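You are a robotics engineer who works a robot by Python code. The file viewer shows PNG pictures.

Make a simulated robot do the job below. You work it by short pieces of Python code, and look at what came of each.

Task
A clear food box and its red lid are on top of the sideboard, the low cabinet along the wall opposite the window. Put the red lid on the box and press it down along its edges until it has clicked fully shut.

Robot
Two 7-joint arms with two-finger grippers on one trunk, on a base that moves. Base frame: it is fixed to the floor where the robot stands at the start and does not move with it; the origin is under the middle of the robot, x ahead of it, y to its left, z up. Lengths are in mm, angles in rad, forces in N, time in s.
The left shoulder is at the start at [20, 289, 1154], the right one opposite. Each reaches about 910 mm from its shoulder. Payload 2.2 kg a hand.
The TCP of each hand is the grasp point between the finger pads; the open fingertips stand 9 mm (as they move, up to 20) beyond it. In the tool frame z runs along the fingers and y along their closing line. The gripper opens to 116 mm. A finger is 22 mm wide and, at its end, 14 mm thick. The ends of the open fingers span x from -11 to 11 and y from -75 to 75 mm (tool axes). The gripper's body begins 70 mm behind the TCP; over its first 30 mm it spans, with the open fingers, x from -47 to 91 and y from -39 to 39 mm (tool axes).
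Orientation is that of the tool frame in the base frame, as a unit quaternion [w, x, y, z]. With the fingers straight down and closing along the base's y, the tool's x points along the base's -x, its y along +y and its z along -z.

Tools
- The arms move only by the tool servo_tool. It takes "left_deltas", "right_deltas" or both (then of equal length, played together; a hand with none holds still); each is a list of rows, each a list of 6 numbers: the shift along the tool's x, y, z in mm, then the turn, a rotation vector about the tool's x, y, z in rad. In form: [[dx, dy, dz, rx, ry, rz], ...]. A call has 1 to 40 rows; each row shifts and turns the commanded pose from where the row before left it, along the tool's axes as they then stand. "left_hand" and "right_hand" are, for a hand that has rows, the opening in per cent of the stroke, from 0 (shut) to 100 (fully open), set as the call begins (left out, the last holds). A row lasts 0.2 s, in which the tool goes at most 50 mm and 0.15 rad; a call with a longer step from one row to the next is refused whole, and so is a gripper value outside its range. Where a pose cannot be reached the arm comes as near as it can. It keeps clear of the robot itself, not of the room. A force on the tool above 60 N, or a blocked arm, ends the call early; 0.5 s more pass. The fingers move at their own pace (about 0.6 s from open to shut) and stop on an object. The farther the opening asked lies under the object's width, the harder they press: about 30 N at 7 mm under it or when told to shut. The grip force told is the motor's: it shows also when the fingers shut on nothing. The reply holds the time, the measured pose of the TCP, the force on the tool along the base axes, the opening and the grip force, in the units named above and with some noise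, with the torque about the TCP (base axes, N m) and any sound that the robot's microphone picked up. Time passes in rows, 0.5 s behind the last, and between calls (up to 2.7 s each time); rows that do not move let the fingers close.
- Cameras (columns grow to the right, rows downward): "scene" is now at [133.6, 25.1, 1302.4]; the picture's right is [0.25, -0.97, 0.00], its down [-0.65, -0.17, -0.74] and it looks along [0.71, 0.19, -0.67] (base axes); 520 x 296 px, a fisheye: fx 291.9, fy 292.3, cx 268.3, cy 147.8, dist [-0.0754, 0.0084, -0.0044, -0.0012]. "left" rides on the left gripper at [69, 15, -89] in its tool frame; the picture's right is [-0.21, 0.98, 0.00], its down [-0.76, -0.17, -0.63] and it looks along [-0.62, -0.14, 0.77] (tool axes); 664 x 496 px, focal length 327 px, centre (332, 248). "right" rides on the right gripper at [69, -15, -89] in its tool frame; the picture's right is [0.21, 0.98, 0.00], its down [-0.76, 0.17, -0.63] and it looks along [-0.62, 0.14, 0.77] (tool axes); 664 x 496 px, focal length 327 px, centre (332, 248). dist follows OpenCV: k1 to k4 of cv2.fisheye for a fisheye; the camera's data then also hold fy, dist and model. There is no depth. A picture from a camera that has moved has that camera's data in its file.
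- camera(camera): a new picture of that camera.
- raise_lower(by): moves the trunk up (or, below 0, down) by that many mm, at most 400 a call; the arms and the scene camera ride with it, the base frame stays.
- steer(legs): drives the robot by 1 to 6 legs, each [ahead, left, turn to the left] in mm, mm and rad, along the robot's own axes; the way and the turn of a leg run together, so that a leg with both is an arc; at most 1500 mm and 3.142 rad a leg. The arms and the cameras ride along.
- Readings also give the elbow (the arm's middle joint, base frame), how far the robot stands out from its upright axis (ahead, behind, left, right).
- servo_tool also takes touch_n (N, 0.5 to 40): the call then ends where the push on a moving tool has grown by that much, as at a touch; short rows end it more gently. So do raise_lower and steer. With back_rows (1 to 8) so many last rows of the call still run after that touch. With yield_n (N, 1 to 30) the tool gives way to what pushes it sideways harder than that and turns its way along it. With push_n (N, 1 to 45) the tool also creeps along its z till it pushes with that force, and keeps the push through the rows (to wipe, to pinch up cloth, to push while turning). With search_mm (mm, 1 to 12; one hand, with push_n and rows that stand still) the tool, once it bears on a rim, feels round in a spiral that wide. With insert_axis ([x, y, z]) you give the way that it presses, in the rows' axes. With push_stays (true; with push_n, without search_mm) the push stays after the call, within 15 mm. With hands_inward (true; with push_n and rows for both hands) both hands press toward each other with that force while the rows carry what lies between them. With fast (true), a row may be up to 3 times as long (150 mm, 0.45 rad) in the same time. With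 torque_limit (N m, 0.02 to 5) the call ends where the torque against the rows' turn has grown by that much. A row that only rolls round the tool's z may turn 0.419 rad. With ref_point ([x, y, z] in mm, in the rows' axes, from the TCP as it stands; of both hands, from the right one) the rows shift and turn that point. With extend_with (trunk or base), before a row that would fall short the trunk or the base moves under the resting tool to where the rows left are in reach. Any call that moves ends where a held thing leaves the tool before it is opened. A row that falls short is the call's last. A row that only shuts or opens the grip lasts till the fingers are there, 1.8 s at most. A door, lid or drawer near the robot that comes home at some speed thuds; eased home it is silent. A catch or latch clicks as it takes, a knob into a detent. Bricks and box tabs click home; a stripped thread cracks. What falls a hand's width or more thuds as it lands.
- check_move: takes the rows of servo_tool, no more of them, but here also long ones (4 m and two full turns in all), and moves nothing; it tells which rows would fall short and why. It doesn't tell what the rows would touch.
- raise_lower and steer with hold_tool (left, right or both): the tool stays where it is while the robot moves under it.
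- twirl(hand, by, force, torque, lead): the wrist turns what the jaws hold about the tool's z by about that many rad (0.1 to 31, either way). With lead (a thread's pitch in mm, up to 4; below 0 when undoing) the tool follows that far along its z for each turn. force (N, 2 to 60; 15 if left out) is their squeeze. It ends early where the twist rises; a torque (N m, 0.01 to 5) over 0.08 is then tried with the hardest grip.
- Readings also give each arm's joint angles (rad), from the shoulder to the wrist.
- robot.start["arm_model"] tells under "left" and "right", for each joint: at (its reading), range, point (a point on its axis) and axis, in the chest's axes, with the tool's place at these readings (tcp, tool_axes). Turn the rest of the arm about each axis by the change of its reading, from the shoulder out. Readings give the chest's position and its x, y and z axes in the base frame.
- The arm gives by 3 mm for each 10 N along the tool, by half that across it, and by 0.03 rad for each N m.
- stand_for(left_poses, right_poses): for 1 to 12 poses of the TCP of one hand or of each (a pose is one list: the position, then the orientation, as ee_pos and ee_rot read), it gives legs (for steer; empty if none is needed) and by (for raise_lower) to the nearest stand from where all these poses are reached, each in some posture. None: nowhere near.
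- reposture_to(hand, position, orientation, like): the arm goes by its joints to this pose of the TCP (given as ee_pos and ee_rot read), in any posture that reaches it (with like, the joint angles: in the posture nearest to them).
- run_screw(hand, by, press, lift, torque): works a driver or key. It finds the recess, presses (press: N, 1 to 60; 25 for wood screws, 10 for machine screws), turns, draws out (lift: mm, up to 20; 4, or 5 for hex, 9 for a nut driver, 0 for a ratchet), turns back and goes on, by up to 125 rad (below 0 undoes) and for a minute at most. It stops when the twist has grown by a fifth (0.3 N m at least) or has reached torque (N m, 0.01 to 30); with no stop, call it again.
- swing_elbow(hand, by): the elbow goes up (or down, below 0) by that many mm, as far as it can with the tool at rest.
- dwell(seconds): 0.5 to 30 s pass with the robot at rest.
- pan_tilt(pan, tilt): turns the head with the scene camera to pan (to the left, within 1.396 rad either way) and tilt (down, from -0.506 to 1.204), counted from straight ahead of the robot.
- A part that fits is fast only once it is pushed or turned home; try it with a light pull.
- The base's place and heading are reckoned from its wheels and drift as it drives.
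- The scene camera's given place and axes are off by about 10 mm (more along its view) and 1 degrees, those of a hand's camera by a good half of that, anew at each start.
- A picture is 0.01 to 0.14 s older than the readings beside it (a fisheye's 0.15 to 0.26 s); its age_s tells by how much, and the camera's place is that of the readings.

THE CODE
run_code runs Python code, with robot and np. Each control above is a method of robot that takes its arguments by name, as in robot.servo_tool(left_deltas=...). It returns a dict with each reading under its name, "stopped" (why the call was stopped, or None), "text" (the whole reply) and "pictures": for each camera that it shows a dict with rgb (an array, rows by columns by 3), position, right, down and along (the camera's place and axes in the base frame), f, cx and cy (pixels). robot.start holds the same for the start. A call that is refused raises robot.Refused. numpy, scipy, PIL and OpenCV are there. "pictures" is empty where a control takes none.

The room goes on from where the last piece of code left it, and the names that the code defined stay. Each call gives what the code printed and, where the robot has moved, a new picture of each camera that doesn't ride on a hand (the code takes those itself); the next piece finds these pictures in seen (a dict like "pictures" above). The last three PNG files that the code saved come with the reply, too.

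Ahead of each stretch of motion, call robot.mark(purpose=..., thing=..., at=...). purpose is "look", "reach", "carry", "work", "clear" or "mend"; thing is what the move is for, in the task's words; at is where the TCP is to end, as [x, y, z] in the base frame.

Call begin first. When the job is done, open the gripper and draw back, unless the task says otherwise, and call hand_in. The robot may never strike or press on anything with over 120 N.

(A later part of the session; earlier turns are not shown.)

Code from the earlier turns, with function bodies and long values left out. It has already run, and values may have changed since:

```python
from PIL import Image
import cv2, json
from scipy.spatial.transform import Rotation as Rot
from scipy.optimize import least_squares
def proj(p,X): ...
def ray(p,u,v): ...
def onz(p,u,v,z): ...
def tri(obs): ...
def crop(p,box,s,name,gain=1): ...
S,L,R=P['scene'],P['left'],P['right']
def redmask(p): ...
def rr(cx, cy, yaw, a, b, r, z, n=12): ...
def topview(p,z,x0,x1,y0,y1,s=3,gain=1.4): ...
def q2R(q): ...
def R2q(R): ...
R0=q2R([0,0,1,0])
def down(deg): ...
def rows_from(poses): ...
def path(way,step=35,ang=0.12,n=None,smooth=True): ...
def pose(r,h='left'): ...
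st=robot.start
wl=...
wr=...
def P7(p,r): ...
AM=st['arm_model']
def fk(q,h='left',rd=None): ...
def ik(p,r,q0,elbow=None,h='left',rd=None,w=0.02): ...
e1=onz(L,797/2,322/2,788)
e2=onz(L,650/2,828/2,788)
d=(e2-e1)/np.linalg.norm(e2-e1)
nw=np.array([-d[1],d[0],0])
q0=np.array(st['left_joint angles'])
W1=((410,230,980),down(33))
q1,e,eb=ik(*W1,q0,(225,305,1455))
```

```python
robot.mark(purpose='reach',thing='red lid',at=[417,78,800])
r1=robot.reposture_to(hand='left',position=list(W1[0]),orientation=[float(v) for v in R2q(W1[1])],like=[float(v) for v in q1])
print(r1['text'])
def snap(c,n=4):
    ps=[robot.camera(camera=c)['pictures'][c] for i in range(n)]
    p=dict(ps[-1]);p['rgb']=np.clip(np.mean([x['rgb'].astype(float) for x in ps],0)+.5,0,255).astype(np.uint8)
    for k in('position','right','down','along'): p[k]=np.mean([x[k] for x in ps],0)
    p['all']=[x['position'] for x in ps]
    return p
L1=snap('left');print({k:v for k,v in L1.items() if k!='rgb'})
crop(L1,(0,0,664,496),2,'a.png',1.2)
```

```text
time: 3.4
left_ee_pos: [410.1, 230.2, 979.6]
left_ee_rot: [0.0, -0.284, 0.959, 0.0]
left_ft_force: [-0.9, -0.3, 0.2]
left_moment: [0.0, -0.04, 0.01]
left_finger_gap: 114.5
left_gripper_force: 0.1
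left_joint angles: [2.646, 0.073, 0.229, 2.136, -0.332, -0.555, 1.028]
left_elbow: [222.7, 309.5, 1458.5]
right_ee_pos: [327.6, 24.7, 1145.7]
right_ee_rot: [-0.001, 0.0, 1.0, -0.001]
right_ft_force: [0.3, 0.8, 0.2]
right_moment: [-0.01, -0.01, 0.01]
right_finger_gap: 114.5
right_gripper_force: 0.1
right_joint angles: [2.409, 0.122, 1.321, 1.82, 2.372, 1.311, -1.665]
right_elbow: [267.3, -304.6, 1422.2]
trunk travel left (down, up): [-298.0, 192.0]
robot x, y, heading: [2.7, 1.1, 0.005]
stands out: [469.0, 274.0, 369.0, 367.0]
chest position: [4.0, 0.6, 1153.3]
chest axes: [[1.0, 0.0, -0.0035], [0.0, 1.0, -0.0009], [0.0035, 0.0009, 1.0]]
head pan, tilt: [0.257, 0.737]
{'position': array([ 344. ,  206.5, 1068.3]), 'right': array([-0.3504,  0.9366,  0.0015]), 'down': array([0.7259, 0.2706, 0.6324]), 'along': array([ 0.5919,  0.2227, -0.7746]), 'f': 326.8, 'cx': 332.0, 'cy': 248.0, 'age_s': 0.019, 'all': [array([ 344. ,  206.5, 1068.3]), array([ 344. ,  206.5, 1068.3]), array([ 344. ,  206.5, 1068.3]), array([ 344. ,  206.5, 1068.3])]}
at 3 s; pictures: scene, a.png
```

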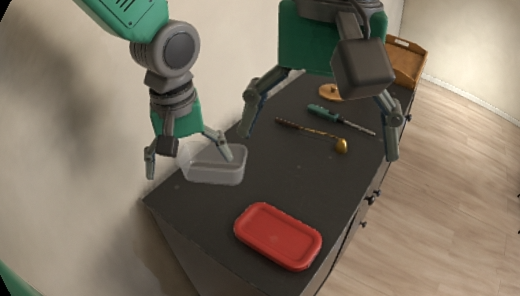

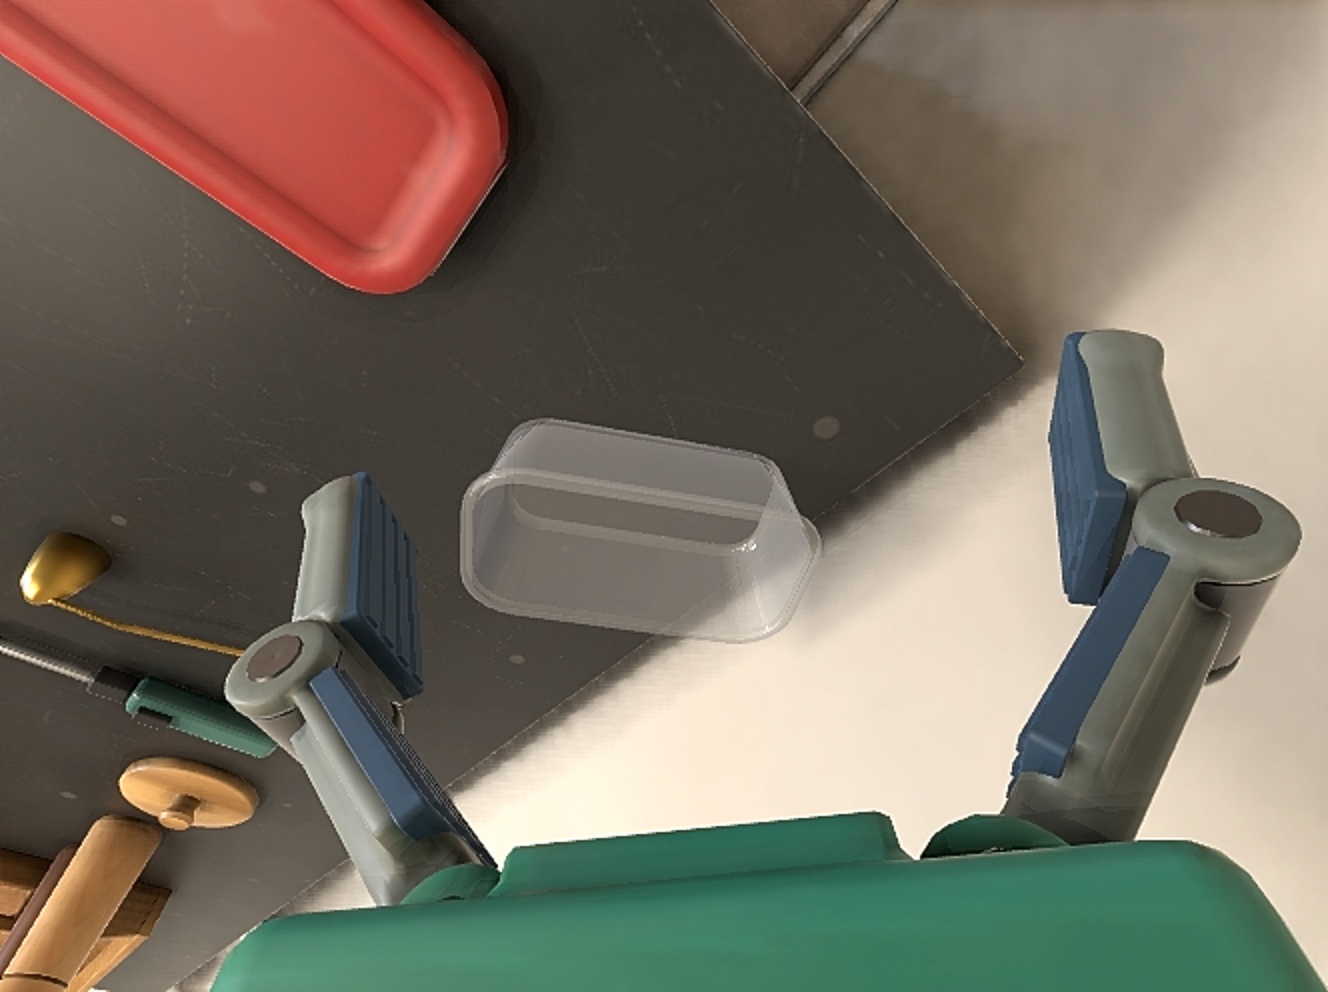

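```python
cur=r1
wl=[pose(cur),((417,78,930),down(68)),((417,78,800),down(68)),((417,78,900),down(68)),((560,270,900),down(99)),((560,270,850),down(99))]
for pr in [((490,-180,980),down(62)),((470,-200,1030),down(58))]:
    wr=[pose(cur,'right')]+[pr]*5
    print(robot.check_move(left_deltas=rows_from(wl),right_deltas=rows_from(wr))['text'])
    a=path(wl[:2],n=13);b=path([wr[0],((390,-110,1090),down(30)),pr],n=13)
    print(np.abs(np.array(b)).max(0),robot.check_move(left_deltas=a,right_deltas=b)['text'])
```

```text
right hand would fall short: row 1, 2, 3, 4, 5 (row 1: joint 7 at its end (1 is at the shoulder); short by 6.0 mm and 0.017 rad; another posture of the arm reaches the last pose; with extend_with the robot looks for a place from which the rows are in reach)
[6.50487372e+00 2.47480829e+01 1.81724834e+01 2.55099364e-04
 4.41845059e-04 9.61066216e-02] right hand would fall short: row 13 (row 13: joint 7 at its end (1 is at the shoulder); short by 6.0 mm and 0.017 rad; another posture of the arm reaches the last pose; with extend_with the robot looks for a place from which the rows are in reach)
every row is in reach
[6.21765967e+00 2.37851540e+01 1.06071774e+01 2.37889984e-04
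 4.12037539e-04 9.04040382e-02] every row is in reach
at 3 s; pictures: scene
```

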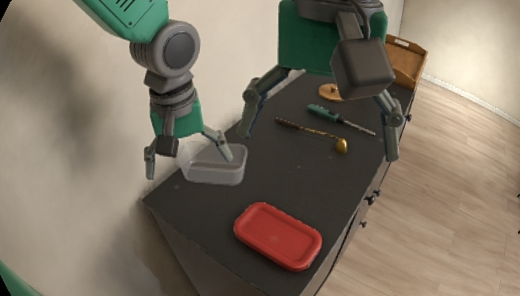

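```python
pr=((470,-195,1030),down(56))
a=path([pose(cur),((417,78,925),down(68))],n=12);b=path([pose(cur,'right'),((385,-115,1100),down(30)),pr],n=12)
c=robot.check_move(left_deltas=a,right_deltas=b)['text'];print(c)
if 'every row' in c:
    robot.mark(purpose='reach',thing='red lid',at=[417,78,800])
    r2=robot.servo_tool(left_deltas=a,right_deltas=b,left_hand=100);print(r2['text'])
    L2=snap('left');R2=snap('right');S2=snap('scene')
    crop(L2,(0,0,664,496),2,'a.png',1.2);crop(R2,(0,0,664,496),2,'b.png',1.2)
```

```text
every row is in reach
time: 7.8
left_ee_pos: [417.9, 77.7, 925.8]
left_ee_rot: [-0.001, -0.559, 0.829, 0.001]
left_ft_force: [-0.2, -0.4, -0.3]
left_moment: [-0.02, -0.01, 0.04]
left_finger_gap: 114.5
left_gripper_force: 0.1
left_joint angles: [2.414, -0.112, 0.534, 1.95, -0.527, -0.56, 2.124]
left_elbow: [281.5, 232.3, 1406.3]
right_ee_pos: [468.8, -196.0, 1031.2]
right_ee_rot: [0.0, -0.47, 0.882, 0.0]
right_ft_force: [-0.1, -0.3, 0.0]
right_moment: [-0.02, 0.0, -0.01]
right_finger_gap: 114.5
right_gripper_force: 0.0
right_joint angles: [2.065, 0.644, 1.19, 1.888, 1.92, 1.389, -2.983]
right_elbow: [297.4, -488.6, 1291.9]
left joints allow a turn about the tool's z of: [5.585, -1.047]
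right joints allow a turn about the tool's z of: [6.283, 0.0]
trunk travel left (down, up): [-298.0, 192.0]
robot x, y, heading: [2.7, 1.1, 0.005]
stands out: [538.0, 274.0, 350.0, 561.0]
chest position: [5.7, -2.6, 1153.8]
chest axes: [[1.0, 0.0, -0.0041], [0.0, 1.0, 0.0014], [0.0041, -0.0014, 1.0]]
head pan, tilt: [0.257, 0.737]
at 8 s; pictures: scene, a.png, b.png
```

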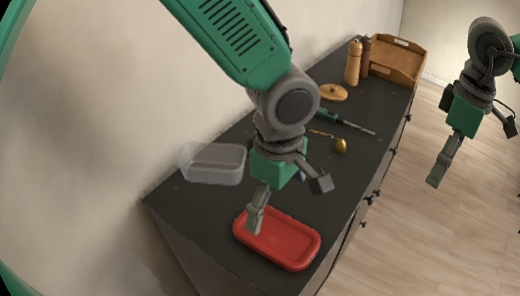

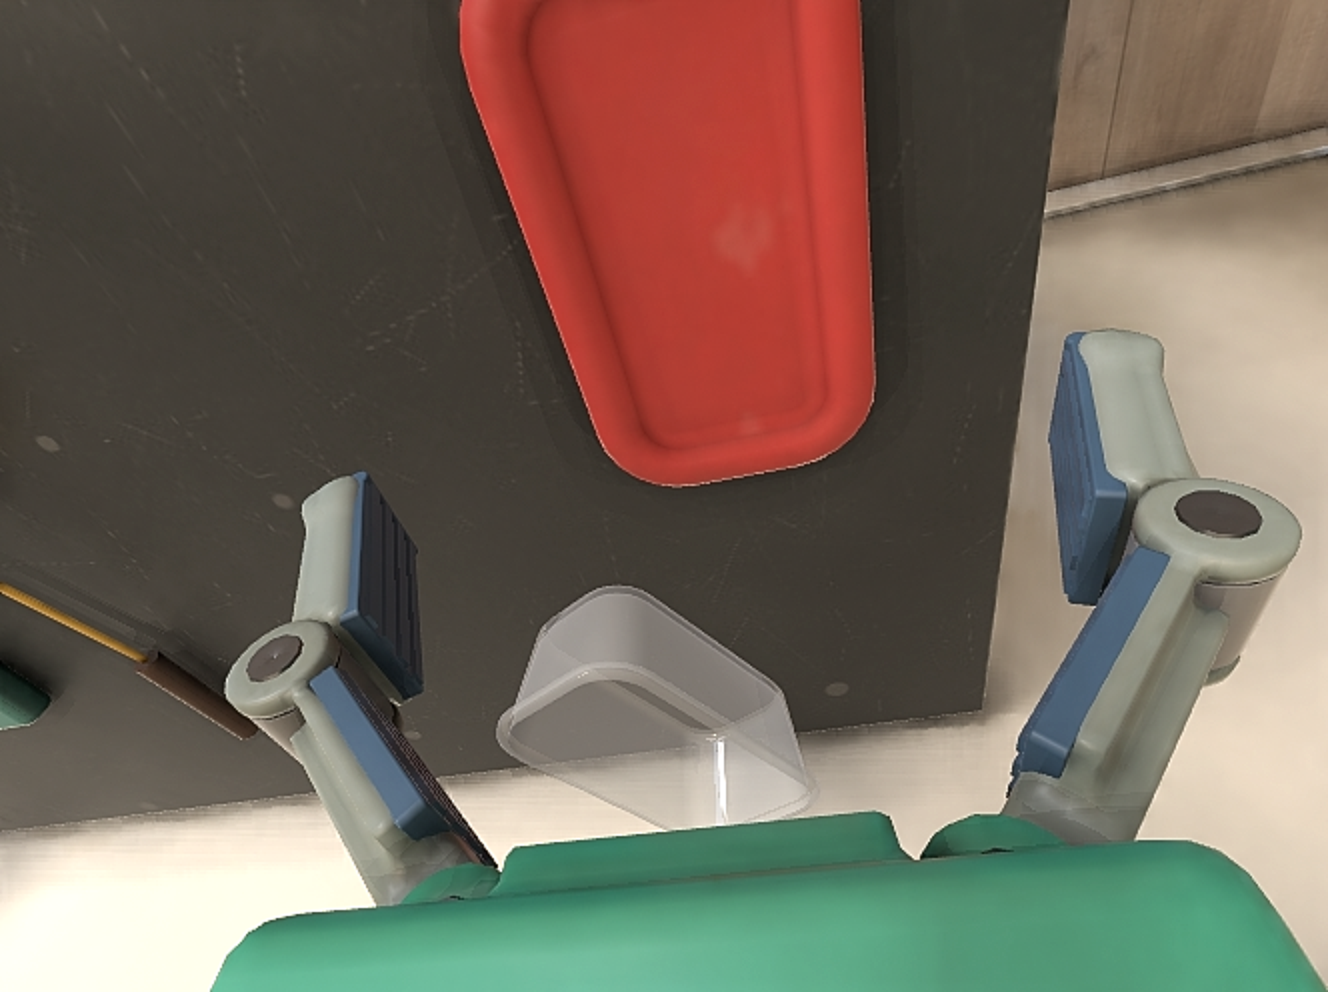

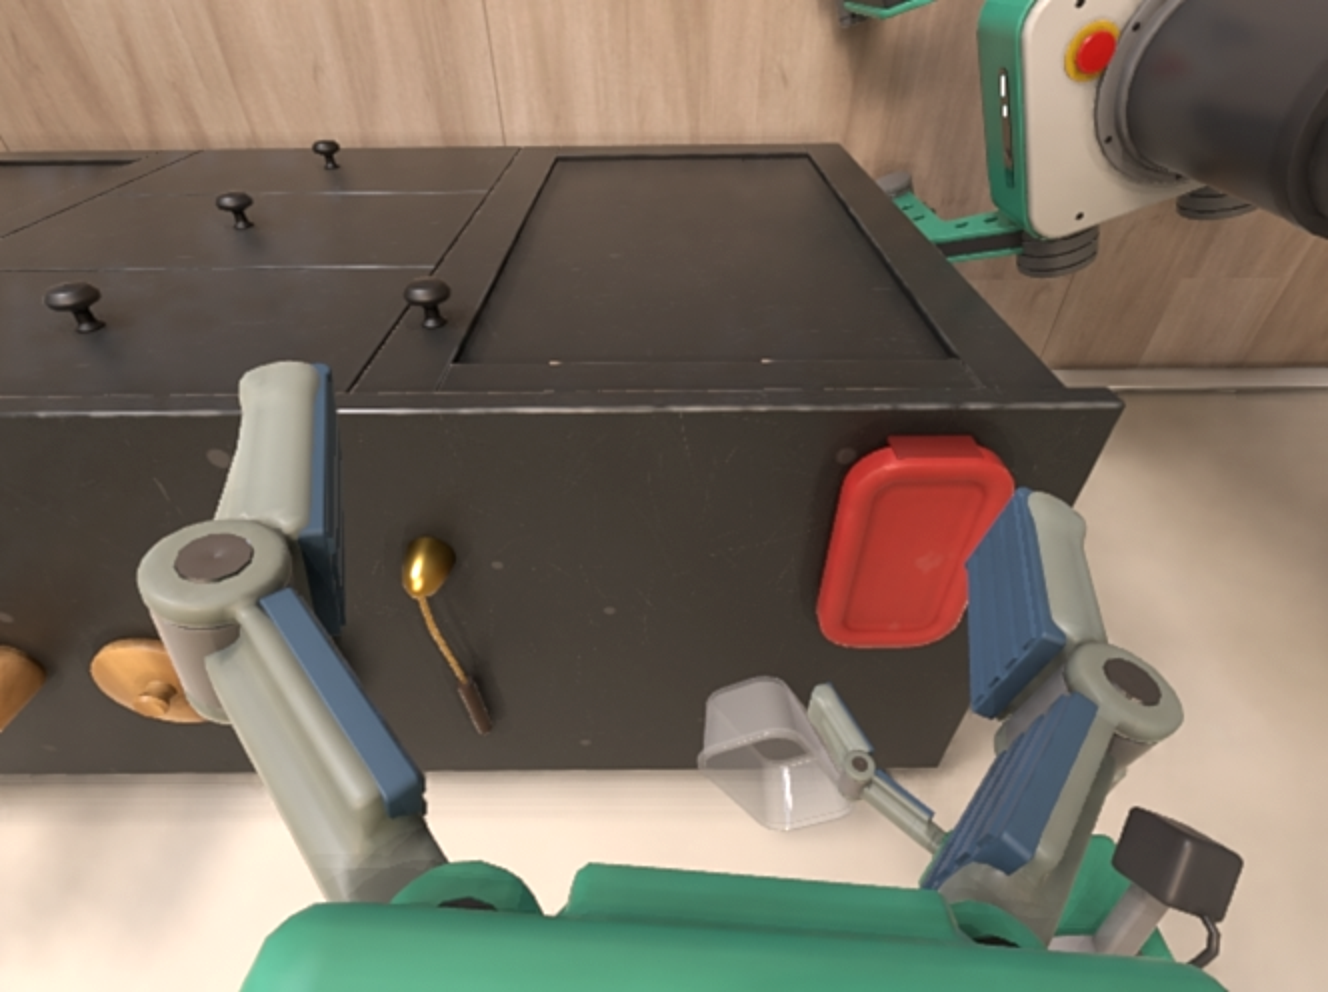

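```python
V={'L0':L,'L1':L1,'L2':L2,'R0':R,'R2':R2,'S0':S,'S2':S2}
def centroid(p,u,v,rad):
    g=cv2.GaussianBlur(p['rgb'].astype(np.float32).mean(2),(0,0),0.6)
    yy,xx=np.mgrid[:g.shape[0],:g.shape[1]]+0.5
    for i in range(4):
        d=np.hypot(xx-u,yy-v);bg=np.median(g[(d>rad)&(d<rad+2)]);m=d<=rad
        w=np.clip(g-bg,0,None)*m;pk=np.percentile(w[d<rad*0.5],70);w=np.clip((w-0.3*pk)/(0.4*pk),0,1)
        u=(w*xx).sum()/w.sum();v=(w*yy).sum()/w.sum()
    return u,v
spots={'A':{'L0':(702,430,7),'L1':(826,427,9),'L2':(837,689,8),'R0':(1005,432,7),'S0':(531,562,4)},
'B':{'L0':(431,616,3.5),'L1':(257,487,6),'L2':(283,501,7),'R0':(646,508,4),'R2':(609,610,4),'S0':(896,500,3)},
'C':{'L0':(639,660,4),'L1':(517,659,5.5),'R0':(783,606,4),'R2':(585,742,4)},
'D':{'L1':(119,520,6),'L2':(46,443,8),'R0':(555,537,4),'R2':(497,565,4),'S0':(991,473,3)},
'G':{'R0':(398,594,5),'R2':(217,459,7)}}
obs=[]
for k,dct in spots.items():
    for vn,(u,v,rad) in dct.items():
        s=3 if vn[0]=='S' else 2
        uu,vv=centroid(V[vn],u/s,v/s,rad);obs.append((k,vn,uu,vv,0.3));print(k,vn,round(uu-u/s,2),round(vv-v/s,2),np.round(onz(V[vn],uu,vv,788),1))
for k,dct in {'cw':{'L0':(797,322),'L1':(1025,362),'L2':(984,710),'R0':(1130,378),'R2':(938,766),'S0':(428,600)},'cf':{'L0':(65,220),'R0':(679,5),'R2':(1124,404)}}.items():
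    for vn,(u,v) in dct.items():
        s=3 if vn[0]=='S' else 2;obs.append((k,vn,u/s,v/s,1.0))
def corr(p,c):
    B=np.array([p['right'],p['down'],p['along']],float).T
    U,_,Vt=np.linalg.svd(B);B=U@Vt
    q=dict(p);q['position']=np.array(p['position'])+B@c[:3];B2=B@Rot.from_rotvec(c[3:6]).as_matrix()
    q['right'],q['down'],q['along']=B2.T
    return q
names=sorted({o[0] for o in obs});vns=list(V)
def unpack(x):
    cam={'L':x[0:6],'R':x[6:12],'S':x[12:18]};zt=x[18];pts={n:np.r_[x[19+2*i:21+2*i],zt] for i,n in enumerate(names)}
    o=19+2*len(names);dv={n:x[o+6*i:o+6*i+6] for i,n in enumerate(vns)}
    return cam,zt,pts,dv
def f(x):
    cam,zt,pts,dv=unpack(x);C={n:corr(V[n],cam[n[0]]+dv[n]) for n in vns}
    e=[(proj(C[vn],pts[k])[0]-[u,v])/s for k,vn,u,v,s in obs]
    e+=[cam['L']/[3,3,3,.007,.007,.007],cam['R']/[3,3,3,.007,.007,.007],cam['S']/[6,6,10,.012,.012,.012]]
    e+=[dv[n]/[.3,.3,.3,.001,.001,.001] for n in vns]
    return np.concatenate(e)
x0=np.r_[np.zeros(18),788,np.concatenate([[onz(V[o[1]],o[2],o[3],788)[:2] for o in obs if o[0]==n][0] for n in names]),np.zeros(6*len(vns))]
s=least_squares(f,x0,x_scale='jac');cam,zt,pts,dv=unpack(s.x);sd=np.sqrt(np.diag(np.linalg.inv(s.jac.T@s.jac)))
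np.set_printoptions(suppress=True,precision=4,linewidth=150)
print(cam,zt,pts,sd[:19],s.cost)
for o,e in zip(obs,s.fun[:2*len(obs)].reshape(-1,2)): print(o[0],o[1],np.round(e*o[4],2))
```

```text
A L0 0.0 -0.11 [493.3 343.8 788. ]
A L1 0.1 0.26 [487.  348.8 788. ]
A L2 0.01 0.18 [480.9 353.5 788. ]
A R0 -0.23 0.07 [488.2 343.5 788. ]
A S0 0.01 -0.2 [489.7 343.2 788. ]
B L0 -0.08 0.07 [634.9  74.9 788. ]
B L1 0.27 0.09 [630.   76.6 788. ]
B L2 -0.06 0.12 [625.5  78.8 788. ]
B R0 -0.14 -0.06 [630.4  73.6 788. ]
B R2 0.24 0.31 [622.9  81.4 788. ]
B S0 0.18 0.28 [630.7  78.3 788. ]
C L0 0.02 -0.09 [735.1 239.6 788. ]
C L1 0.07 0.2 [731.2 242.8 788. ]
C R0 0.54 0.21 [729.3 237.6 788. ]
C R2 0.22 0.33 [723.2 245.6 788. ]
D L1 -0.11 0.16 [683.5   2.1 788. ]
D L2 0.87 0.35 [679.8   3.5 788. ]
D R0 0.34 0.31 [683.8  -1.  788. ]
D R2 0.19 0.15 [677.2   7.1 788. ]
D S0 -0.21 -0.03 [683.1   5.3 788. ]
G R0 0.2 -0.25 [ 793.9 -146.5  788. ]
G R2 2.05 0.04 [ 789.1 -138.7  788. ]
{'L': array([-5.1045, -1.4838, -1.4881, -0.0013, -0.0103,  0.0052]), 'R': array([-3.2338, -3.0096, -1.1916, -0.0039,  0.0005,  0.008 ]), 'S': array([  1.7287,  -0.4409, -11.4355,  -0.0008,   0.0068,   0.0077])} 796.5583563048377 {'A': array([484.5618, 335.8048, 796.5584]), 'B': array([621.9126,  69.7421, 796.5584]), 'C': array([721.3885, 230.6652, 796.5584]), 'D': array([673.8706,  -3.7202, 796.5584]), 'G': array([ 780.4494, -146.7504,  796.5584]), 'cf': array([272.0647,  19.3254, 796.5584]), 'cw': array([421.7817, 404.4977, 796.5584])} [1.3631 1.7482 1.7589 0.0022 0.0025 0.0026 1.854  1.8699 1.975  0.0022 0.003  0.0026 4.7775 4.8874 2.8775 0.0071 0.0065 0.0036 2.3599] 12.869653363924098
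A L0 [ 0.22 -0.12]
A L1 [-0.08 -0.07]
A L2 [-0.08  0.1 ]
A R0 [-0.12 -0.18]
A S0 [ 0.02 -0.02]
B L0 [ 0.02 -0.02]
B L1 [-0.08  0.01]
B L2 [0.02 0.02]
B R0 [ 0.14 -0.11]
B R2 [-0.15 -0.  ]
B S0 [-0.02  0.08]
C L0 [-0.01  0.11]
C L1 [ 0.   -0.11]
C R0 [ 0.02 -0.01]
C R2 [-0.02  0.09]
D L1 [-0.03  0.02]
D L2 [ 0.08 -0.06]
D R0 [ 0.08 -0.01]
D R2 [-0.11 -0.04]
D S0 [ 0.07 -0.05]
G R0 [0.04 0.07]
G R2 [ 0.01 -0.06]
cw L0 [-1.24  0.74]
cw L1 [0.21 0.25]
cw L2 [0.57 0.07]
cw R0 [0.29 0.82]
cw R2 [0.82 0.78]
cw S0 [-0.55 -0.15]
cf L0 [-0.77  0.19]
cf R0 [0.18 0.14]
cf R2 [-0.08  0.63]
at 8 s; pictures: none, as the robot has not moved
```

```python
C={n:corr(V[n],cam[n[0]]+dv[n]) for n in vns}
def rect(p,z,x0,x1,y0,y1,s,img=None):
    xs=x1-(np.arange(int((x1-x0)*s))+.5)/s;ys=y1-(np.arange(int((y1-y0)*s))+.5)/s
    X,Y=np.meshgrid(xs,ys,indexing='ij')
    uv=(proj(p,np.c_[X.ravel(),Y.ravel(),np.full(X.size,z)])-.5).astype(np.float32).reshape(X.shape+(2,))
    return cv2.remap(p['rgb'] if img is None else img,uv[...,0],uv[...,1],cv2.INTER_CUBIC)
ext=(280,760,-100,420);sc=1.5
hp={}
for n in ['L0','L1','L2']:
    im=rect(C[n],zt,*ext,sc).astype(np.float32);g=im.mean(2)
    ok=(g>25)&(g<125)&(np.abs(im[...,0]-im[...,2])<22)&(im[...,0]>=im[...,2]-1)
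    ok=cv2.erode(ok.astype(np.uint8),np.ones((9,9)))>0
    h=cv2.GaussianBlur(g,(0,0),1.2)-cv2.GaussianBlur(g,(0,0),4)
    hp[n]=(h,ok)
Image.fromarray(np.hstack([np.clip(128+hp[n][0]*25*hp[n][1],0,255).astype(np.uint8) for n in hp])).save('a.png')
matches=[];W=24
for a_,b_ in [('L1','L2'),('L1','L0'),('L2','L0')]:
    ha,oa=hp[a_];hb,ob=hp[b_]
    for i in range(W+6,ha.shape[0]-W-6,30):
        for j in range(W+6,ha.shape[1]-W-6,30):
            if not(oa[i-W:i+W,j-W:j+W].all() and ob[i-W-5:i+W+5,j-W-5:j+W+5].all()): continue
            m=cv2.matchTemplate(hb[i-W-5:i+W+5,j-W-5:j+W+5],ha[i-W:i+W,j-W:j+W],cv2.TM_CCOEFF_NORMED)
            k,l=np.unravel_index(m.argmax(),m.shape)
            if m.max()<0.6 or min(k,l)<1 or max(k,l)>9: continue
            g_=np.array([m[k+1,l]-m[k-1,l],m[k,l+1]-m[k,l-1]])/2
            hxy=(m[k+1,l+1]-m[k+1,l-1]-m[k-1,l+1]+m[k-1,l-1])/4
            H=np.array([[m[k+1,l]+m[k-1,l]-2*m[k,l],hxy],[hxy,m[k,l+1]+m[k,l-1]-2*m[k,l]]])
            if np.linalg.eigvalsh(-H)[0]<0.02: continue
            dd=np.array([k-5,l-5])-np.linalg.solve(H,g_)
            Xa=np.array([ext[1]-i/sc,ext[3]-j/sc,zt]);Xb=Xa-np.r_[dd/sc,0]
            matches.append((a_,b_,proj(C[a_],Xa)[0],proj(C[b_],Xb)[0]));print(a_,b_,Xa[:2].round(),(-dd/sc).round(2),round(m.max(),2))
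```

```text
L1 L2 [720.  60.] [0.26 0.07] 0.83
L1 L2 [720.  40.] [0.16 0.04] 0.89
L1 L2 [700.  60.] [0.27 0.04] 0.83
L1 L2 [700.  40.] [ 0.23 -0.06] 0.87
L1 L2 [700.  20.] [0.25 0.14] 0.77
L1 L2 [680.  60.] [ 0.04 -0.08] 0.7
L1 L2 [680.  40.] [ 0.16 -0.1 ] 0.66
L1 L2 [680.  20.] [ 0.25 -0.  ] 0.64
L1 L2 [660.  60.] [ 0.13 -0.  ] 0.8
L1 L2 [660.  40.] [ 0.11 -0.05] 0.81
L1 L2 [660.  20.] [ 0.17 -0.07] 0.9
L1 L2 [640.  40.] [ 0.04 -0.06] 0.86
L1 L2 [640.  20.] [ 0.15 -0.04] 0.93
L1 L2 [640.   0.] [ 0.18 -0.05] 0.91
L1 L2 [620.  40.] [ 0.05 -0.06] 0.94
L1 L2 [620.  20.] [ 0.1  -0.01] 0.93
L1 L2 [620.   0.] [ 0.21 -0.03] 0.82
L1 L2 [600.  40.] [ 0.03 -0.03] 0.88
L1 L2 [600.  20.] [ 0.05 -0.06] 0.87
L1 L2 [600.   0.] [0.16 0.05] 0.79
L1 L2 [600. -20.] [-0.02  0.05] 0.77
L1 L2 [580.  40.] [ 0.01 -0.05] 0.9
L1 L2 [580.  20.] [ 0.1  -0.11] 0.75
L1 L2 [580.   0.] [0.16 0.01] 0.74
L1 L2 [560. 140.] [-0.3  -0.22] 0.71
L1 L2 [560. 120.] [-0.16 -0.09] 0.81
L1 L2 [560.  40.] [-0.02 -0.06] 0.94
L1 L2 [560.  20.] [ 0.03 -0.11] 0.89
L1 L2 [560.   0.] [ 0.03 -0.05] 0.9
L1 L2 [540. 160.] [-0.29 -0.08] 0.61
L1 L2 [540. 120.] [-0.12 -0.1 ] 0.81
L1 L2 [540. 100.] [-0.08 -0.08] 0.81
L1 L2 [540.  80.] [ 0.01 -0.05] 0.85
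L1 L2 [540.  60.] [-0.06 -0.13] 0.91
L1 L2 [540.  40.] [-0.07 -0.08] 0.94
L1 L2 [540.  20.] [-0.03  0.03] 0.79
L1 L2 [540.   0.] [0.   0.04] 0.85
L1 L2 [520. 160.] [-0.11 -0.18] 0.8
L1 L2 [520. 120.] [-0.1  -0.12] 0.67
L1 L2 [520. 100.] [-0.06 -0.19] 0.69
L1 L2 [520.  80.] [-0.09 -0.09] 0.76
L1 L2 [520.  60.] [-0.08 -0.08] 0.94
L1 L2 [520.  40.] [-0.06 -0.06] 0.95
L1 L2 [520.  20.] [-0.1  -0.07] 0.84
L1 L2 [520.   0.] [-0.02 -0.05] 0.81
L1 L2 [500. 220.] [-0.19 -0.25] 0.9
L1 L2 [500. 200.] [-0.26 -0.2 ] 0.84
L1 L2 [500.  60.] [ 0.01 -0.09] 0.85
L1 L2 [500.  40.] [-0.02 -0.06] 0.9
L1 L2 [500.  20.] [-0.07 -0.03] 0.81
L1 L2 [480. 360.] [-0.48 -1.08] 0.82
L1 L2 [480. 340.] [-0.31 -0.31] 0.95
L1 L2 [480. 320.] [-0.32 -0.29] 0.94
L1 L2 [480. 300.] [-0.22 -0.3 ] 0.82
L1 L2 [480. 280.] [-0.25 -0.3 ] 0.7
L1 L2 [480. 260.] [-0.19 -0.28] 0.8
L1 L2 [480. 240.] [-0.21 -0.32] 0.8
L1 L2 [480. 220.] [-0.22 -0.3 ] 0.89
L1 L2 [480. 200.] [-0.26 -0.29] 0.83
L1 L2 [460. 360.] [-0.27 -0.46] 0.82
L1 L2 [460. 340.] [-0.06 -0.35] 0.73
L1 L2 [460. 320.] [-0.24 -0.42] 0.81
L1 L2 [460. 300.] [-0.26 -0.32] 0.85
L1 L2 [460. 280.] [-0.26 -0.27] 0.83
L1 L2 [460. 260.] [-0.24 -0.33] 0.8
L1 L2 [460. 240.] [-0.25 -0.35] 0.78
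L1 L2 [460. 220.] [-0.2  -0.29] 0.88
L1 L2 [440. 340.] [-0.33 -0.34] 0.6
L1 L2 [440. 320.] [-0.29 -0.32] 0.62
L1 L2 [440. 300.] [-0.27 -0.36] 0.74
L1 L2 [440. 280.] [-0.22 -0.31] 0.8
L1 L2 [440. 260.] [-0.22 -0.36] 0.78
L1 L2 [440. 240.] [-0.19 -0.35] 0.81
L1 L2 [440. 220.] [-0.18 -0.27] 0.87
L1 L2 [420. 300.] [-0.34 -0.55] 0.62
L1 L2 [420. 260.] [-0.24 -0.35] 0.7
L1 L2 [420. 240.] [-0.14 -0.38] 0.75
L1 L2 [420. 220.] [-0.14 -0.21] 0.75
L1 L2 [400. 260.] [-0.26 -0.46] 0.83
L1 L2 [400. 240.] [-0.13 -0.43] 0.81
L1 L2 [400. 220.] [-0.1  -0.18] 0.69
L1 L0 [740. 240.] [-0.1  0.3] 0.75
L1 L0 [740. 220.] [0.04 0.38] 0.77
L1 L0 [720. 240.] [-0.3   0.15] 0.88
L1 L0 [720. 220.] [-0.27  0.08] 0.86
L1 L0 [700. 240.] [-1.01 -0.11] 0.67
L1 L0 [700. 220.] [-0.47  0.11] 0.65
L1 L0 [700. 200.] [ 0.01 -0.37] 0.67
L1 L0 [620. 240.] [-0.18  0.05] 0.68
L1 L0 [560. 120.] [-0.04 -0.42] 0.6
L1 L0 [520. 160.] [ 0.07 -0.7 ] 0.75
L1 L0 [500. 220.] [ 0.06 -0.62] 0.85
L1 L0 [500. 200.] [-0.03 -0.67] 0.79
L1 L0 [480. 340.] [ 0.11 -0.49] 0.97
L1 L0 [480. 320.] [ 0.08 -0.5 ] 0.95
L1 L0 [480. 300.] [ 0.17 -0.49] 0.76
L1 L0 [480. 280.] [ 0.13 -0.55] 0.7
L1 L0 [480. 260.] [ 0.18 -0.51] 0.7
L1 L0 [480. 240.] [ 0.19 -0.52] 0.72
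L1 L0 [480. 220.] [ 0.19 -0.57] 0.84
L1 L0 [480. 200.] [ 0.2  -0.63] 0.81
L1 L0 [460. 360.] [-0.03 -0.77] 0.8
L1 L0 [460. 320.] [ 0.12 -0.59] 0.74
L1 L0 [460. 300.] [ 0.08 -0.62] 0.82
L1 L0 [460. 280.] [ 0.05 -0.62] 0.8
L1 L0 [460. 260.] [ 0.2  -0.62] 0.73
L1 L0 [460. 240.] [ 0.28 -0.63] 0.71
L1 L0 [460. 220.] [ 0.08 -0.75] 0.83
L1 L0 [460. 200.] [ 0.08 -0.72] 0.83
L1 L0 [440. 300.] [ 0.06 -0.7 ] 0.71
L1 L0 [440. 280.] [ 0.06 -0.65] 0.77
L1 L0 [440. 260.] [ 0.25 -0.62] 0.75
L1 L0 [440. 240.] [ 0.29 -0.61] 0.67
L1 L0 [440. 220.] [ 0.1  -0.88] 0.82
L1 L0 [440. 200.] [ 0.1  -0.82] 0.82
L1 L0 [420. 320.] [ 0.12 -0.66] 0.85
L1 L0 [420. 240.] [ 0.03 -0.85] 0.71
L1 L0 [420. 220.] [ 0.1  -0.96] 0.68
L1 L0 [420. 200.] [ 0.15 -0.77] 0.64
L1 L0 [400. 260.] [ 0.04 -0.86] 0.72
L1 L0 [400. 240.] [ 0.19 -0.97] 0.74
L1 L0 [380. 220.] [ 0.12 -0.89] 0.8
L1 L0 [380. 200.] [ 0.11 -0.81] 0.69
L2 L0 [700. 240.] [-1.05 -0.02] 0.63
L2 L0 [520. 160.] [ 0.19 -0.57] 0.69
L2 L0 [500. 220.] [ 0.19 -0.42] 0.8
L2 L0 [500. 200.] [ 0.12 -0.58] 0.75
L2 L0 [480. 340.] [ 0.43 -0.18] 0.95
L2 L0 [480. 320.] [ 0.43 -0.2 ] 0.93
L2 L0 [480. 300.] [ 0.47 -0.14] 0.72
L2 L0 [480. 260.] [ 0.44 -0.22] 0.68
L2 L0 [480. 240.] [ 0.48 -0.18] 0.7
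L2 L0 [480. 220.] [ 0.39 -0.28] 0.77
L2 L0 [480. 200.] [ 0.39 -0.4 ] 0.7
L2 L0 [460. 360.] [ 0.11 -0.54] 0.74
L2 L0 [460. 320.] [ 0.42 -0.16] 0.72
L2 L0 [460. 300.] [ 0.36 -0.29] 0.74
L2 L0 [460. 280.] [ 0.32 -0.34] 0.71
L2 L0 [460. 260.] [ 0.48 -0.29] 0.68
L2 L0 [460. 240.] [ 0.56 -0.25] 0.67
L2 L0 [460. 220.] [ 0.27 -0.49] 0.74
L2 L0 [460. 200.] [ 0.26 -0.48] 0.74
L2 L0 [440. 300.] [ 0.39 -0.39] 0.62
L2 L0 [440. 280.] [ 0.27 -0.33] 0.68
L2 L0 [440. 260.] [ 0.44 -0.29] 0.63
L2 L0 [440. 220.] [ 0.3 -0.6] 0.74
L2 L0 [420. 320.] [ 0.27 -0.39] 0.75
L2 L0 [400. 260.] [ 0.32 -0.38] 0.63
L2 L0 [400. 240.] [ 0.41 -0.6 ] 0.66
L2 L0 [380. 220.] [ 0.23 -0.61] 0.79
L2 L0 [380. 200.] [ 0.21 -0.5 ] 0.67
at 8 s; pictures: none, as the robot has not moved
```

```python
def onz_many(p,uv,z):
    d=np.outer((uv[:,0]-p['cx'])/p['f'],p['right'])+np.outer((uv[:,1]-p['cy'])/p['f'],p['down'])+p['along']
    return p['position']+d*((z-p['position'][2])/d[:,2])[:,None]
MG={}
for a_,b_,ua,ub in matches: MG.setdefault((a_,b_),[]).append(np.r_[ua,ub])
MG={k:np.array(v) for k,v in MG.items()}
def f2(x):
    cam,zt,pts,dv=unpack(x);C={n:corr(V[n],cam[n[0]]+dv[n]) for n in vns}
    return np.concatenate([f(x)]+[((onz_many(C[a_],m[:,:2],zt)-onz_many(C[b_],m[:,2:],zt))[:,:2]/0.25).ravel() for (a_,b_),m in MG.items()])
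s=least_squares(f2,s.x,x_scale='jac',loss='soft_l1');cam,zt,pts,dv=unpack(s.x);sd=np.sqrt(np.diag(np.linalg.inv(s.jac.T@s.jac)))
print(cam,zt,pts,sd[:21],s.cost,dv,sep='\n')
C={n:corr(V[n],cam[n[0]]+dv[n]) for n in vns}
def tv(p,z,x0,x1,y0,y1,s=3,gain=1.4):
    im=np.clip(rect(p,z,x0,x1,y0,y1,s)*gain,0,255).astype(np.uint8)
    for x in range(int(np.ceil(x0/20)*20),int(x1),20):
        cv2.line(im,(0,int((x1-x)*s)),(10,int((x1-x)*s)),(255,255,0),1);cv2.putText(im,str(x),(12,int((x1-x)*s)+4),0,0.35,(255,255,0))
    for y in range(int(np.ceil(y0/20)*20),int(y1),20):
        cv2.line(im,(int((y1-y)*s),0),(int((y1-y)*s),10),(255,255,0),1);cv2.putText(im,str(y),(int((y1-y)*s)-10,20),0,0.35,(255,255,0))
    return im
def grid(ims): return Image.fromarray(np.vstack([np.hstack(ims[i:i+2]) for i in range(0,len(ims),2)]))
grid([tv(C[n],856,480,630,160,370,3.2) for n in ['L0','L1','L2','R2']]).save('a.png')
grid([tv(C[n],818,330,500,-30,180,3.2) for n in ['L0','L1','L2','R2']]).save('b.png')
crop(R2,(395,205,520,335),8,'c.png',1.3)
```

```text
{'L': array([-6.8839, -2.5431, -2.0134, -0.003 , -0.0077,  0.0033]), 'R': array([-4.8376, -3.9608, -1.3359, -0.0054,  0.0017,  0.0069]), 'S': array([  2.1359,  -0.3389, -11.7858,  -0.0006,   0.0073,   0.0058])}
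796.4489381522109
{'A': array([484.372 , 334.8087, 796.4489]), 'B': array([622.5611,  68.8722, 796.4489]), 'C': array([722.044 , 230.2758, 796.4489]), 'D': array([674.6734,  -4.4398, 796.4489]), 'G': array([ 781.3373, -147.3827,  796.4489]), 'cf': array([272.4797,  17.9954, 796.4489]), 'cw': array([421.2776, 403.1783, 796.4489])}
[1.3085 2.0425 2.2619 0.0009 0.0025 0.003  2.53   2.4737 2.3399 0.0024 0.004  0.0032 5.3791 4.9339 3.0109 0.0073 0.0073 0.004  3.0524 0.7255 0.6058]
39.158528566343634
{'L0': array([ 0.0743, -0.1307,  0.0536, -0.001 , -0.0004,  0.0004]), 'L1': array([-0.5055,  0.0026, -0.1399,  0.0004, -0.0001, -0.0006]), 'L2': array([0.1865, 0.1034, 0.0584, 0.0003, 0.0003, 0.0002]), 'R0': array([ 0.1024, -0.0297,  0.0711,  0.0002,  0.0008, -0.0003]), 'R2': array([-0.1341,  0.0057, -0.0846, -0.0002, -0.0007,  0.0004]), 'S0': array([ 0.005 , -0.0008, -0.0069, -0.    ,  0.    ,  0.    ]), 'S2': array([0., 0., 0., 0., 0., 0.])}
at 8 s; pictures: a.png, b.png, c.png
```

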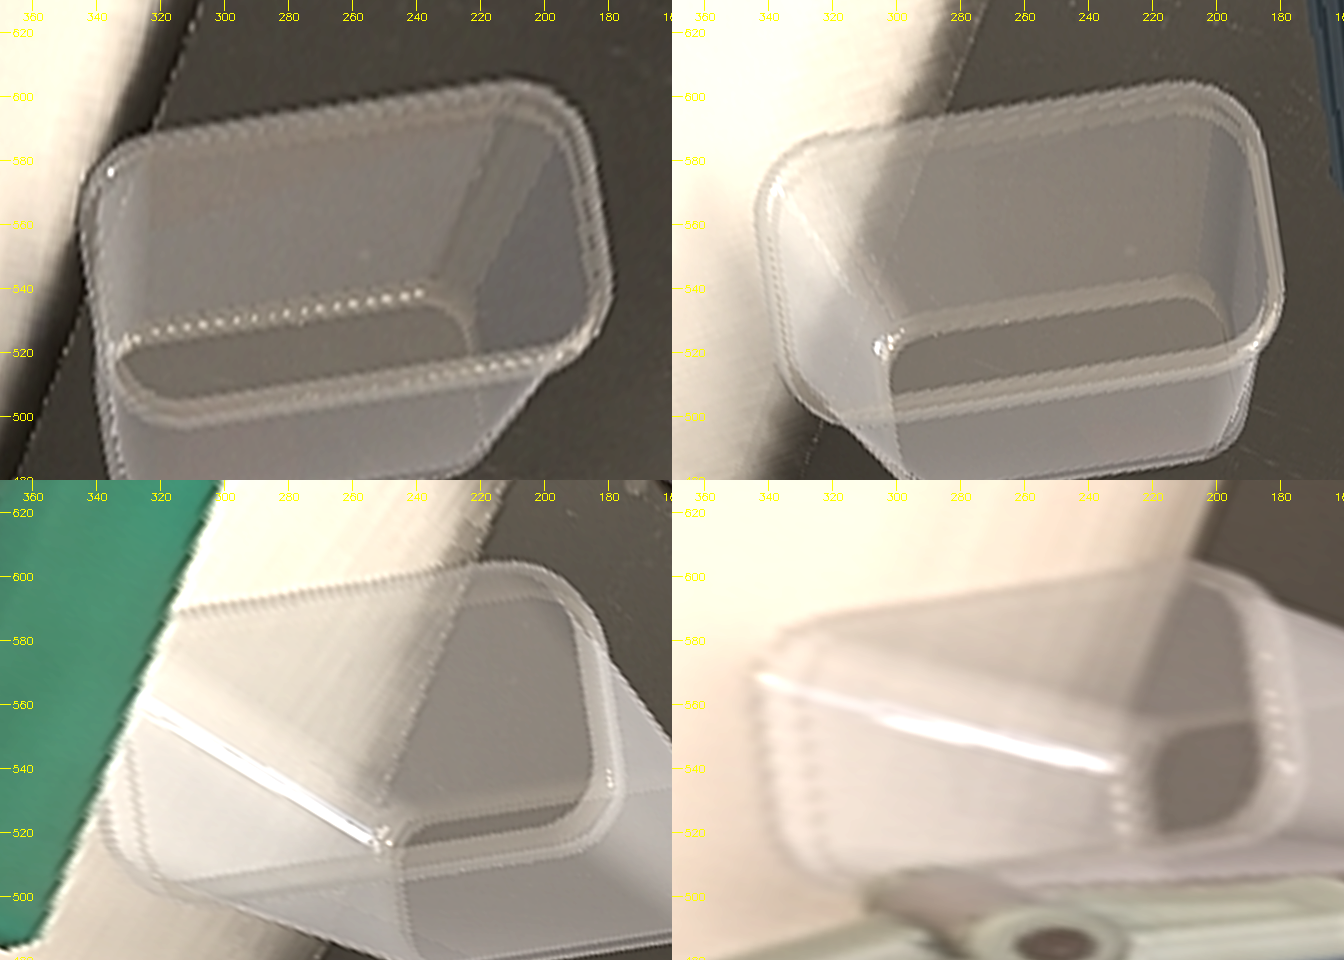

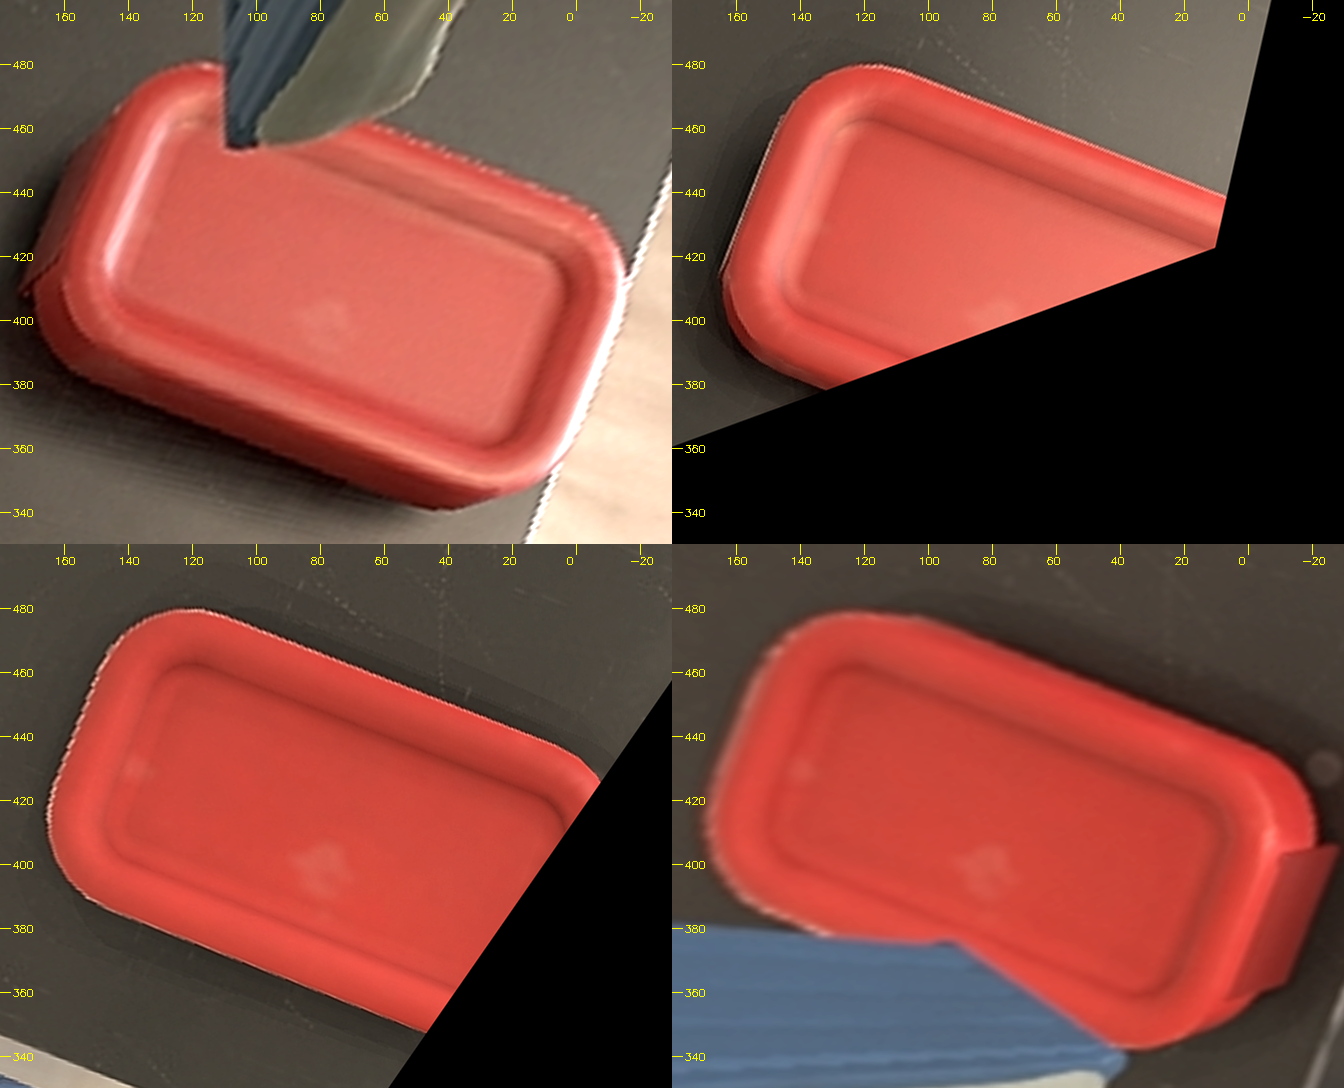

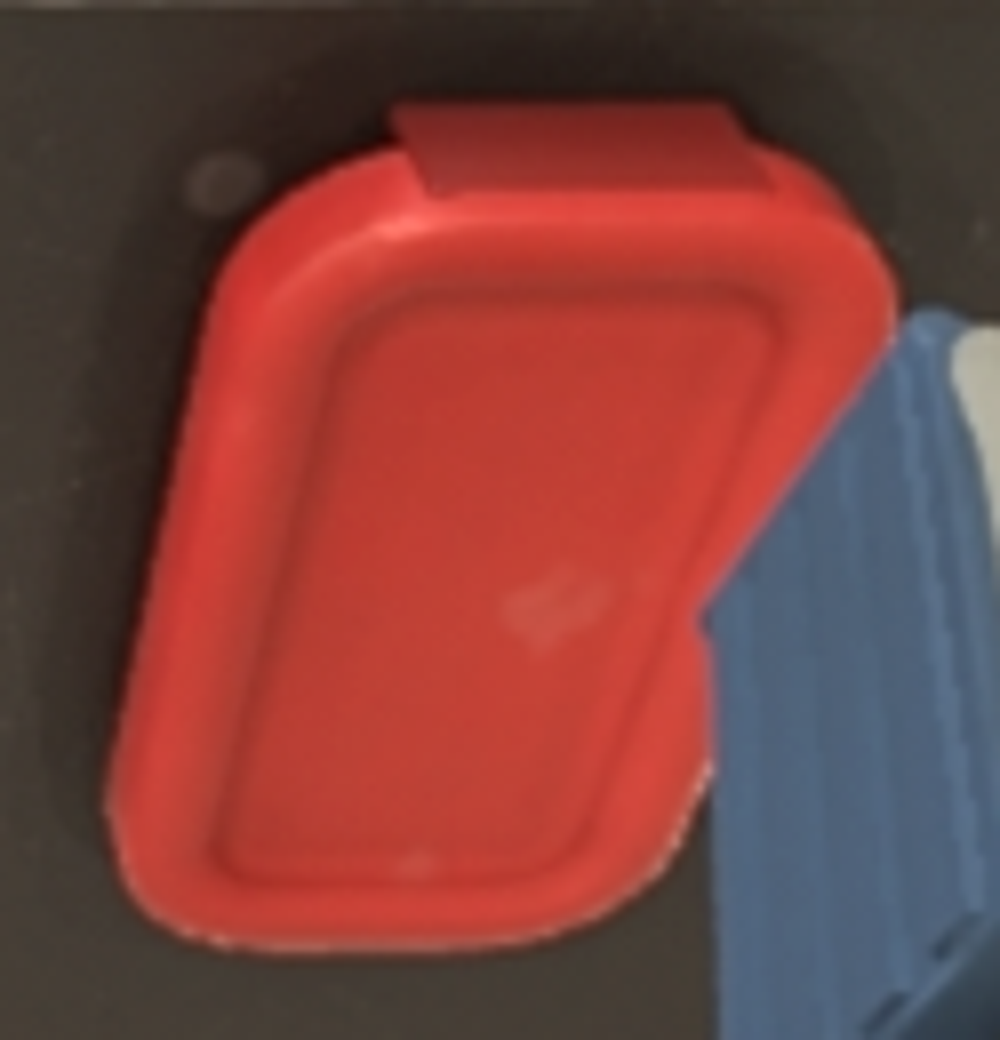

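```python
from scipy.ndimage import map_coordinates
from scipy.spatial import ConvexHull
def lidpts(m,tabs=True):
    cx,cy,yaw,a,b,r,z0,z1,fr,ta,tw,tz=m
    P_=[rr(cx,cy,yaw,a,b,r,z0)]
    for t in np.linspace(0,np.pi/2,5):
        ins=fr*(1-np.cos(t));P_.append(rr(cx,cy,yaw,a-ins,b-ins,r-ins,z1-fr+fr*np.sin(t)))
    return np.vstack(P_)
def hull(p,X):
    uv=proj(p,X);return uv[ConvexHull(uv).vertices]
def sdist(poly,q):
    A=poly;B=np.roll(poly,-1,0);D=B-A;n=np.c_[D[:,1],-D[:,0]]/np.linalg.norm(D,axis=1)[:,None]
    return ((q[:,None,:]-A[None])*n[None]).sum(2).max(1)
def samples(poly,step=3):
    A=np.vstack([poly,poly[:1]]);sl=np.r_[0,np.cumsum(np.linalg.norm(np.diff(A,axis=0),axis=1))]
    t=np.arange(0,sl[-1],step);F=lambda t:np.c_[np.interp(t%sl[-1],sl,A[:,0]),np.interp(t%sl[-1],sl,A[:,1])]
    T=F(t+1.5)-F(t-1.5);T/=np.linalg.norm(T,axis=1)[:,None]
    return F(t),np.c_[T[:,1],-T[:,0]]
def prof(img,q,n,ts): 
    pp=q[None]+ts[:,None]*n[None]-.5
    return np.array([map_coordinates(img[...,c].astype(float),[pp[:,1],pp[:,0]],order=1) for c in range(3)]).T
def lid_edges(p,poly,rng=4):
    out=[];ts=np.arange(-rng-2,rng+2.01,.25);H,W_=p['rgb'].shape[:2]
    for q,n in zip(*samples(poly)):
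        if not(rng+3<q[0]<W_-rng-3 and rng+3<q[1]<H-rng-3): continue
        pr_=prof(p['rgb'],q,n,ts);o=pr_[-4:].mean(0);i=pr_[:4].mean(0)
        if not(i[0]>1.4*i[1] and o[0]<1.45*o[1]+3 and o[2]<=o[0]+2): continue
        g=pr_[:,0]-0.5*pr_[:,1] if o[0]<0.8*i[0] else pr_[:,0]-pr_[:,1]
        dg=-(g[4:]-g[:-4]);k=dg.argmax()
        if dg[k]<8 or k<3 or k>len(dg)-4: continue
        w=np.clip(dg[k-3:k+4]-dg[k]*.5,0,None);out.append(q+n*(w@ts[2:-2][k-3:k+4])/w.sum())
    return np.array(out)
m=np.array([411,73.5,np.radians(68.5),87,51,27,804,821,5,0,0,0])
def local(m,X):
    c,s_=np.cos(m[2]),np.sin(m[2]);d=np.atleast_2d(X)[:,:2]-m[:2];return np.c_[d@[c,s_],d@[-s_,c]]
lv=['L0','L1','L2','R0','R2']
for it in range(3):
    E={}
    for n in lv:
        e=lid_edges(C[n],hull(C[n],lidpts(m)),4 if it==0 else 2.5)
        lc=local(m,onz_many(C[n],e,m[6]+4));cl=local(m,C[n]['position'])[0]
        tab=(np.abs(lc[:,1])<33)&(np.abs(lc[:,0])>60)&((np.sign(lc[:,0])*cl[0])>0)
        E[n]=e[~tab]
    def fl(x):
        mm=np.r_[x,0,0,0];return np.concatenate([sdist(hull(C[n],lidpts(mm)),E[n])*(1 if n[0]=='L' else .6) for n in lv]+[[(x[8]-5)*.5]])
    sl=least_squares(fl,m[:9],loss='soft_l1',f_scale=.3,x_scale='jac');m[:9]=sl.x;print(m[:9],np.degrees(m[2]),np.std(sl.fun))
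ML=m.copy()
def overlay(p,polys,box,s_,pts_=None,gain=1.3):
    im=np.array(crop(p,box,s_,None,gain))
    for i,pl in enumerate(polys): cv2.polylines(im,[np.round((pl-box[:2])*s_*16).astype(np.int32)-8],True,[(0,255,0),(0,200,255),(255,255,0),(255,0,255)][i%4],1,cv2.LINE_AA,4)
    if pts_ is not None:
        for q in pts_: cv2.circle(im,tuple(np.round((q-box[:2])*s_).astype(int)),2,(0,0,255),-1)
    return im
Image.fromarray(overlay(C['L0'],[hull(C['L0'],lidpts(m))],(50,150,230,270),7,E['L0'])).save('a.png')
Image.fromarray(overlay(C['L2'],[hull(C['L2'],lidpts(m))],(210,0,460,260),4,E['L2'])).save('b.png')
Image.fromarray(overlay(C['R2'],[hull(C['R2'],lidpts(m))],(395,205,520,335),8,E['R2'])).save('c.png')
# tab corners, on the plane of the end face
def onend(p,u,v,a):
    o,d=ray(p,u,v);ax=np.array([np.cos(m[2]),np.sin(m[2]),0]);t=(a-(o-np.r_[m[:2],0])@ax)/(d@ax);X=o+t*d;return np.r_[local(m,X)[0],X[2]]
for u,v in [(388,101),(722,103),(430,196),(778,190)]: print(onend(C['R2'],395+u/8,205+v/8,-m[3]-1.5))
for u,v in [(1135,335),(1160,545),(1100,412)]: print(onend(C['L0'],50+u/7,150+v/7,m[3]+1.5))
```

```text
[411.1635  75.6881   1.1988  83.9707  48.7576  29.8065 806.646  822.7033   2.2078] 68.6842271503034 0.3957825905414851
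[411.133   75.5896   1.199   84.0962  48.7896  29.8035 806.9949 822.6184   2.1908] 68.69703611945043 0.4042832602025432
[411.1309  75.6082   1.1991  84.0791  48.7656  29.7348 807.0631 822.6299   2.1338] 68.70499777877139 0.40587832520841993
[-85.5791 -24.7591 797.2569]
[-85.5791  24.1312 798.7842]
[-85.5791 -25.1649 820.8887]
[-85.5791  24.1151 820.4258]
[ 85.5791  29.371  803.2578]
[ 85.5791 -20.6849 800.5168]
[ 85.5791  26.8885 825.5361]
at 8 s; pictures: a.png, b.png, c.png
```

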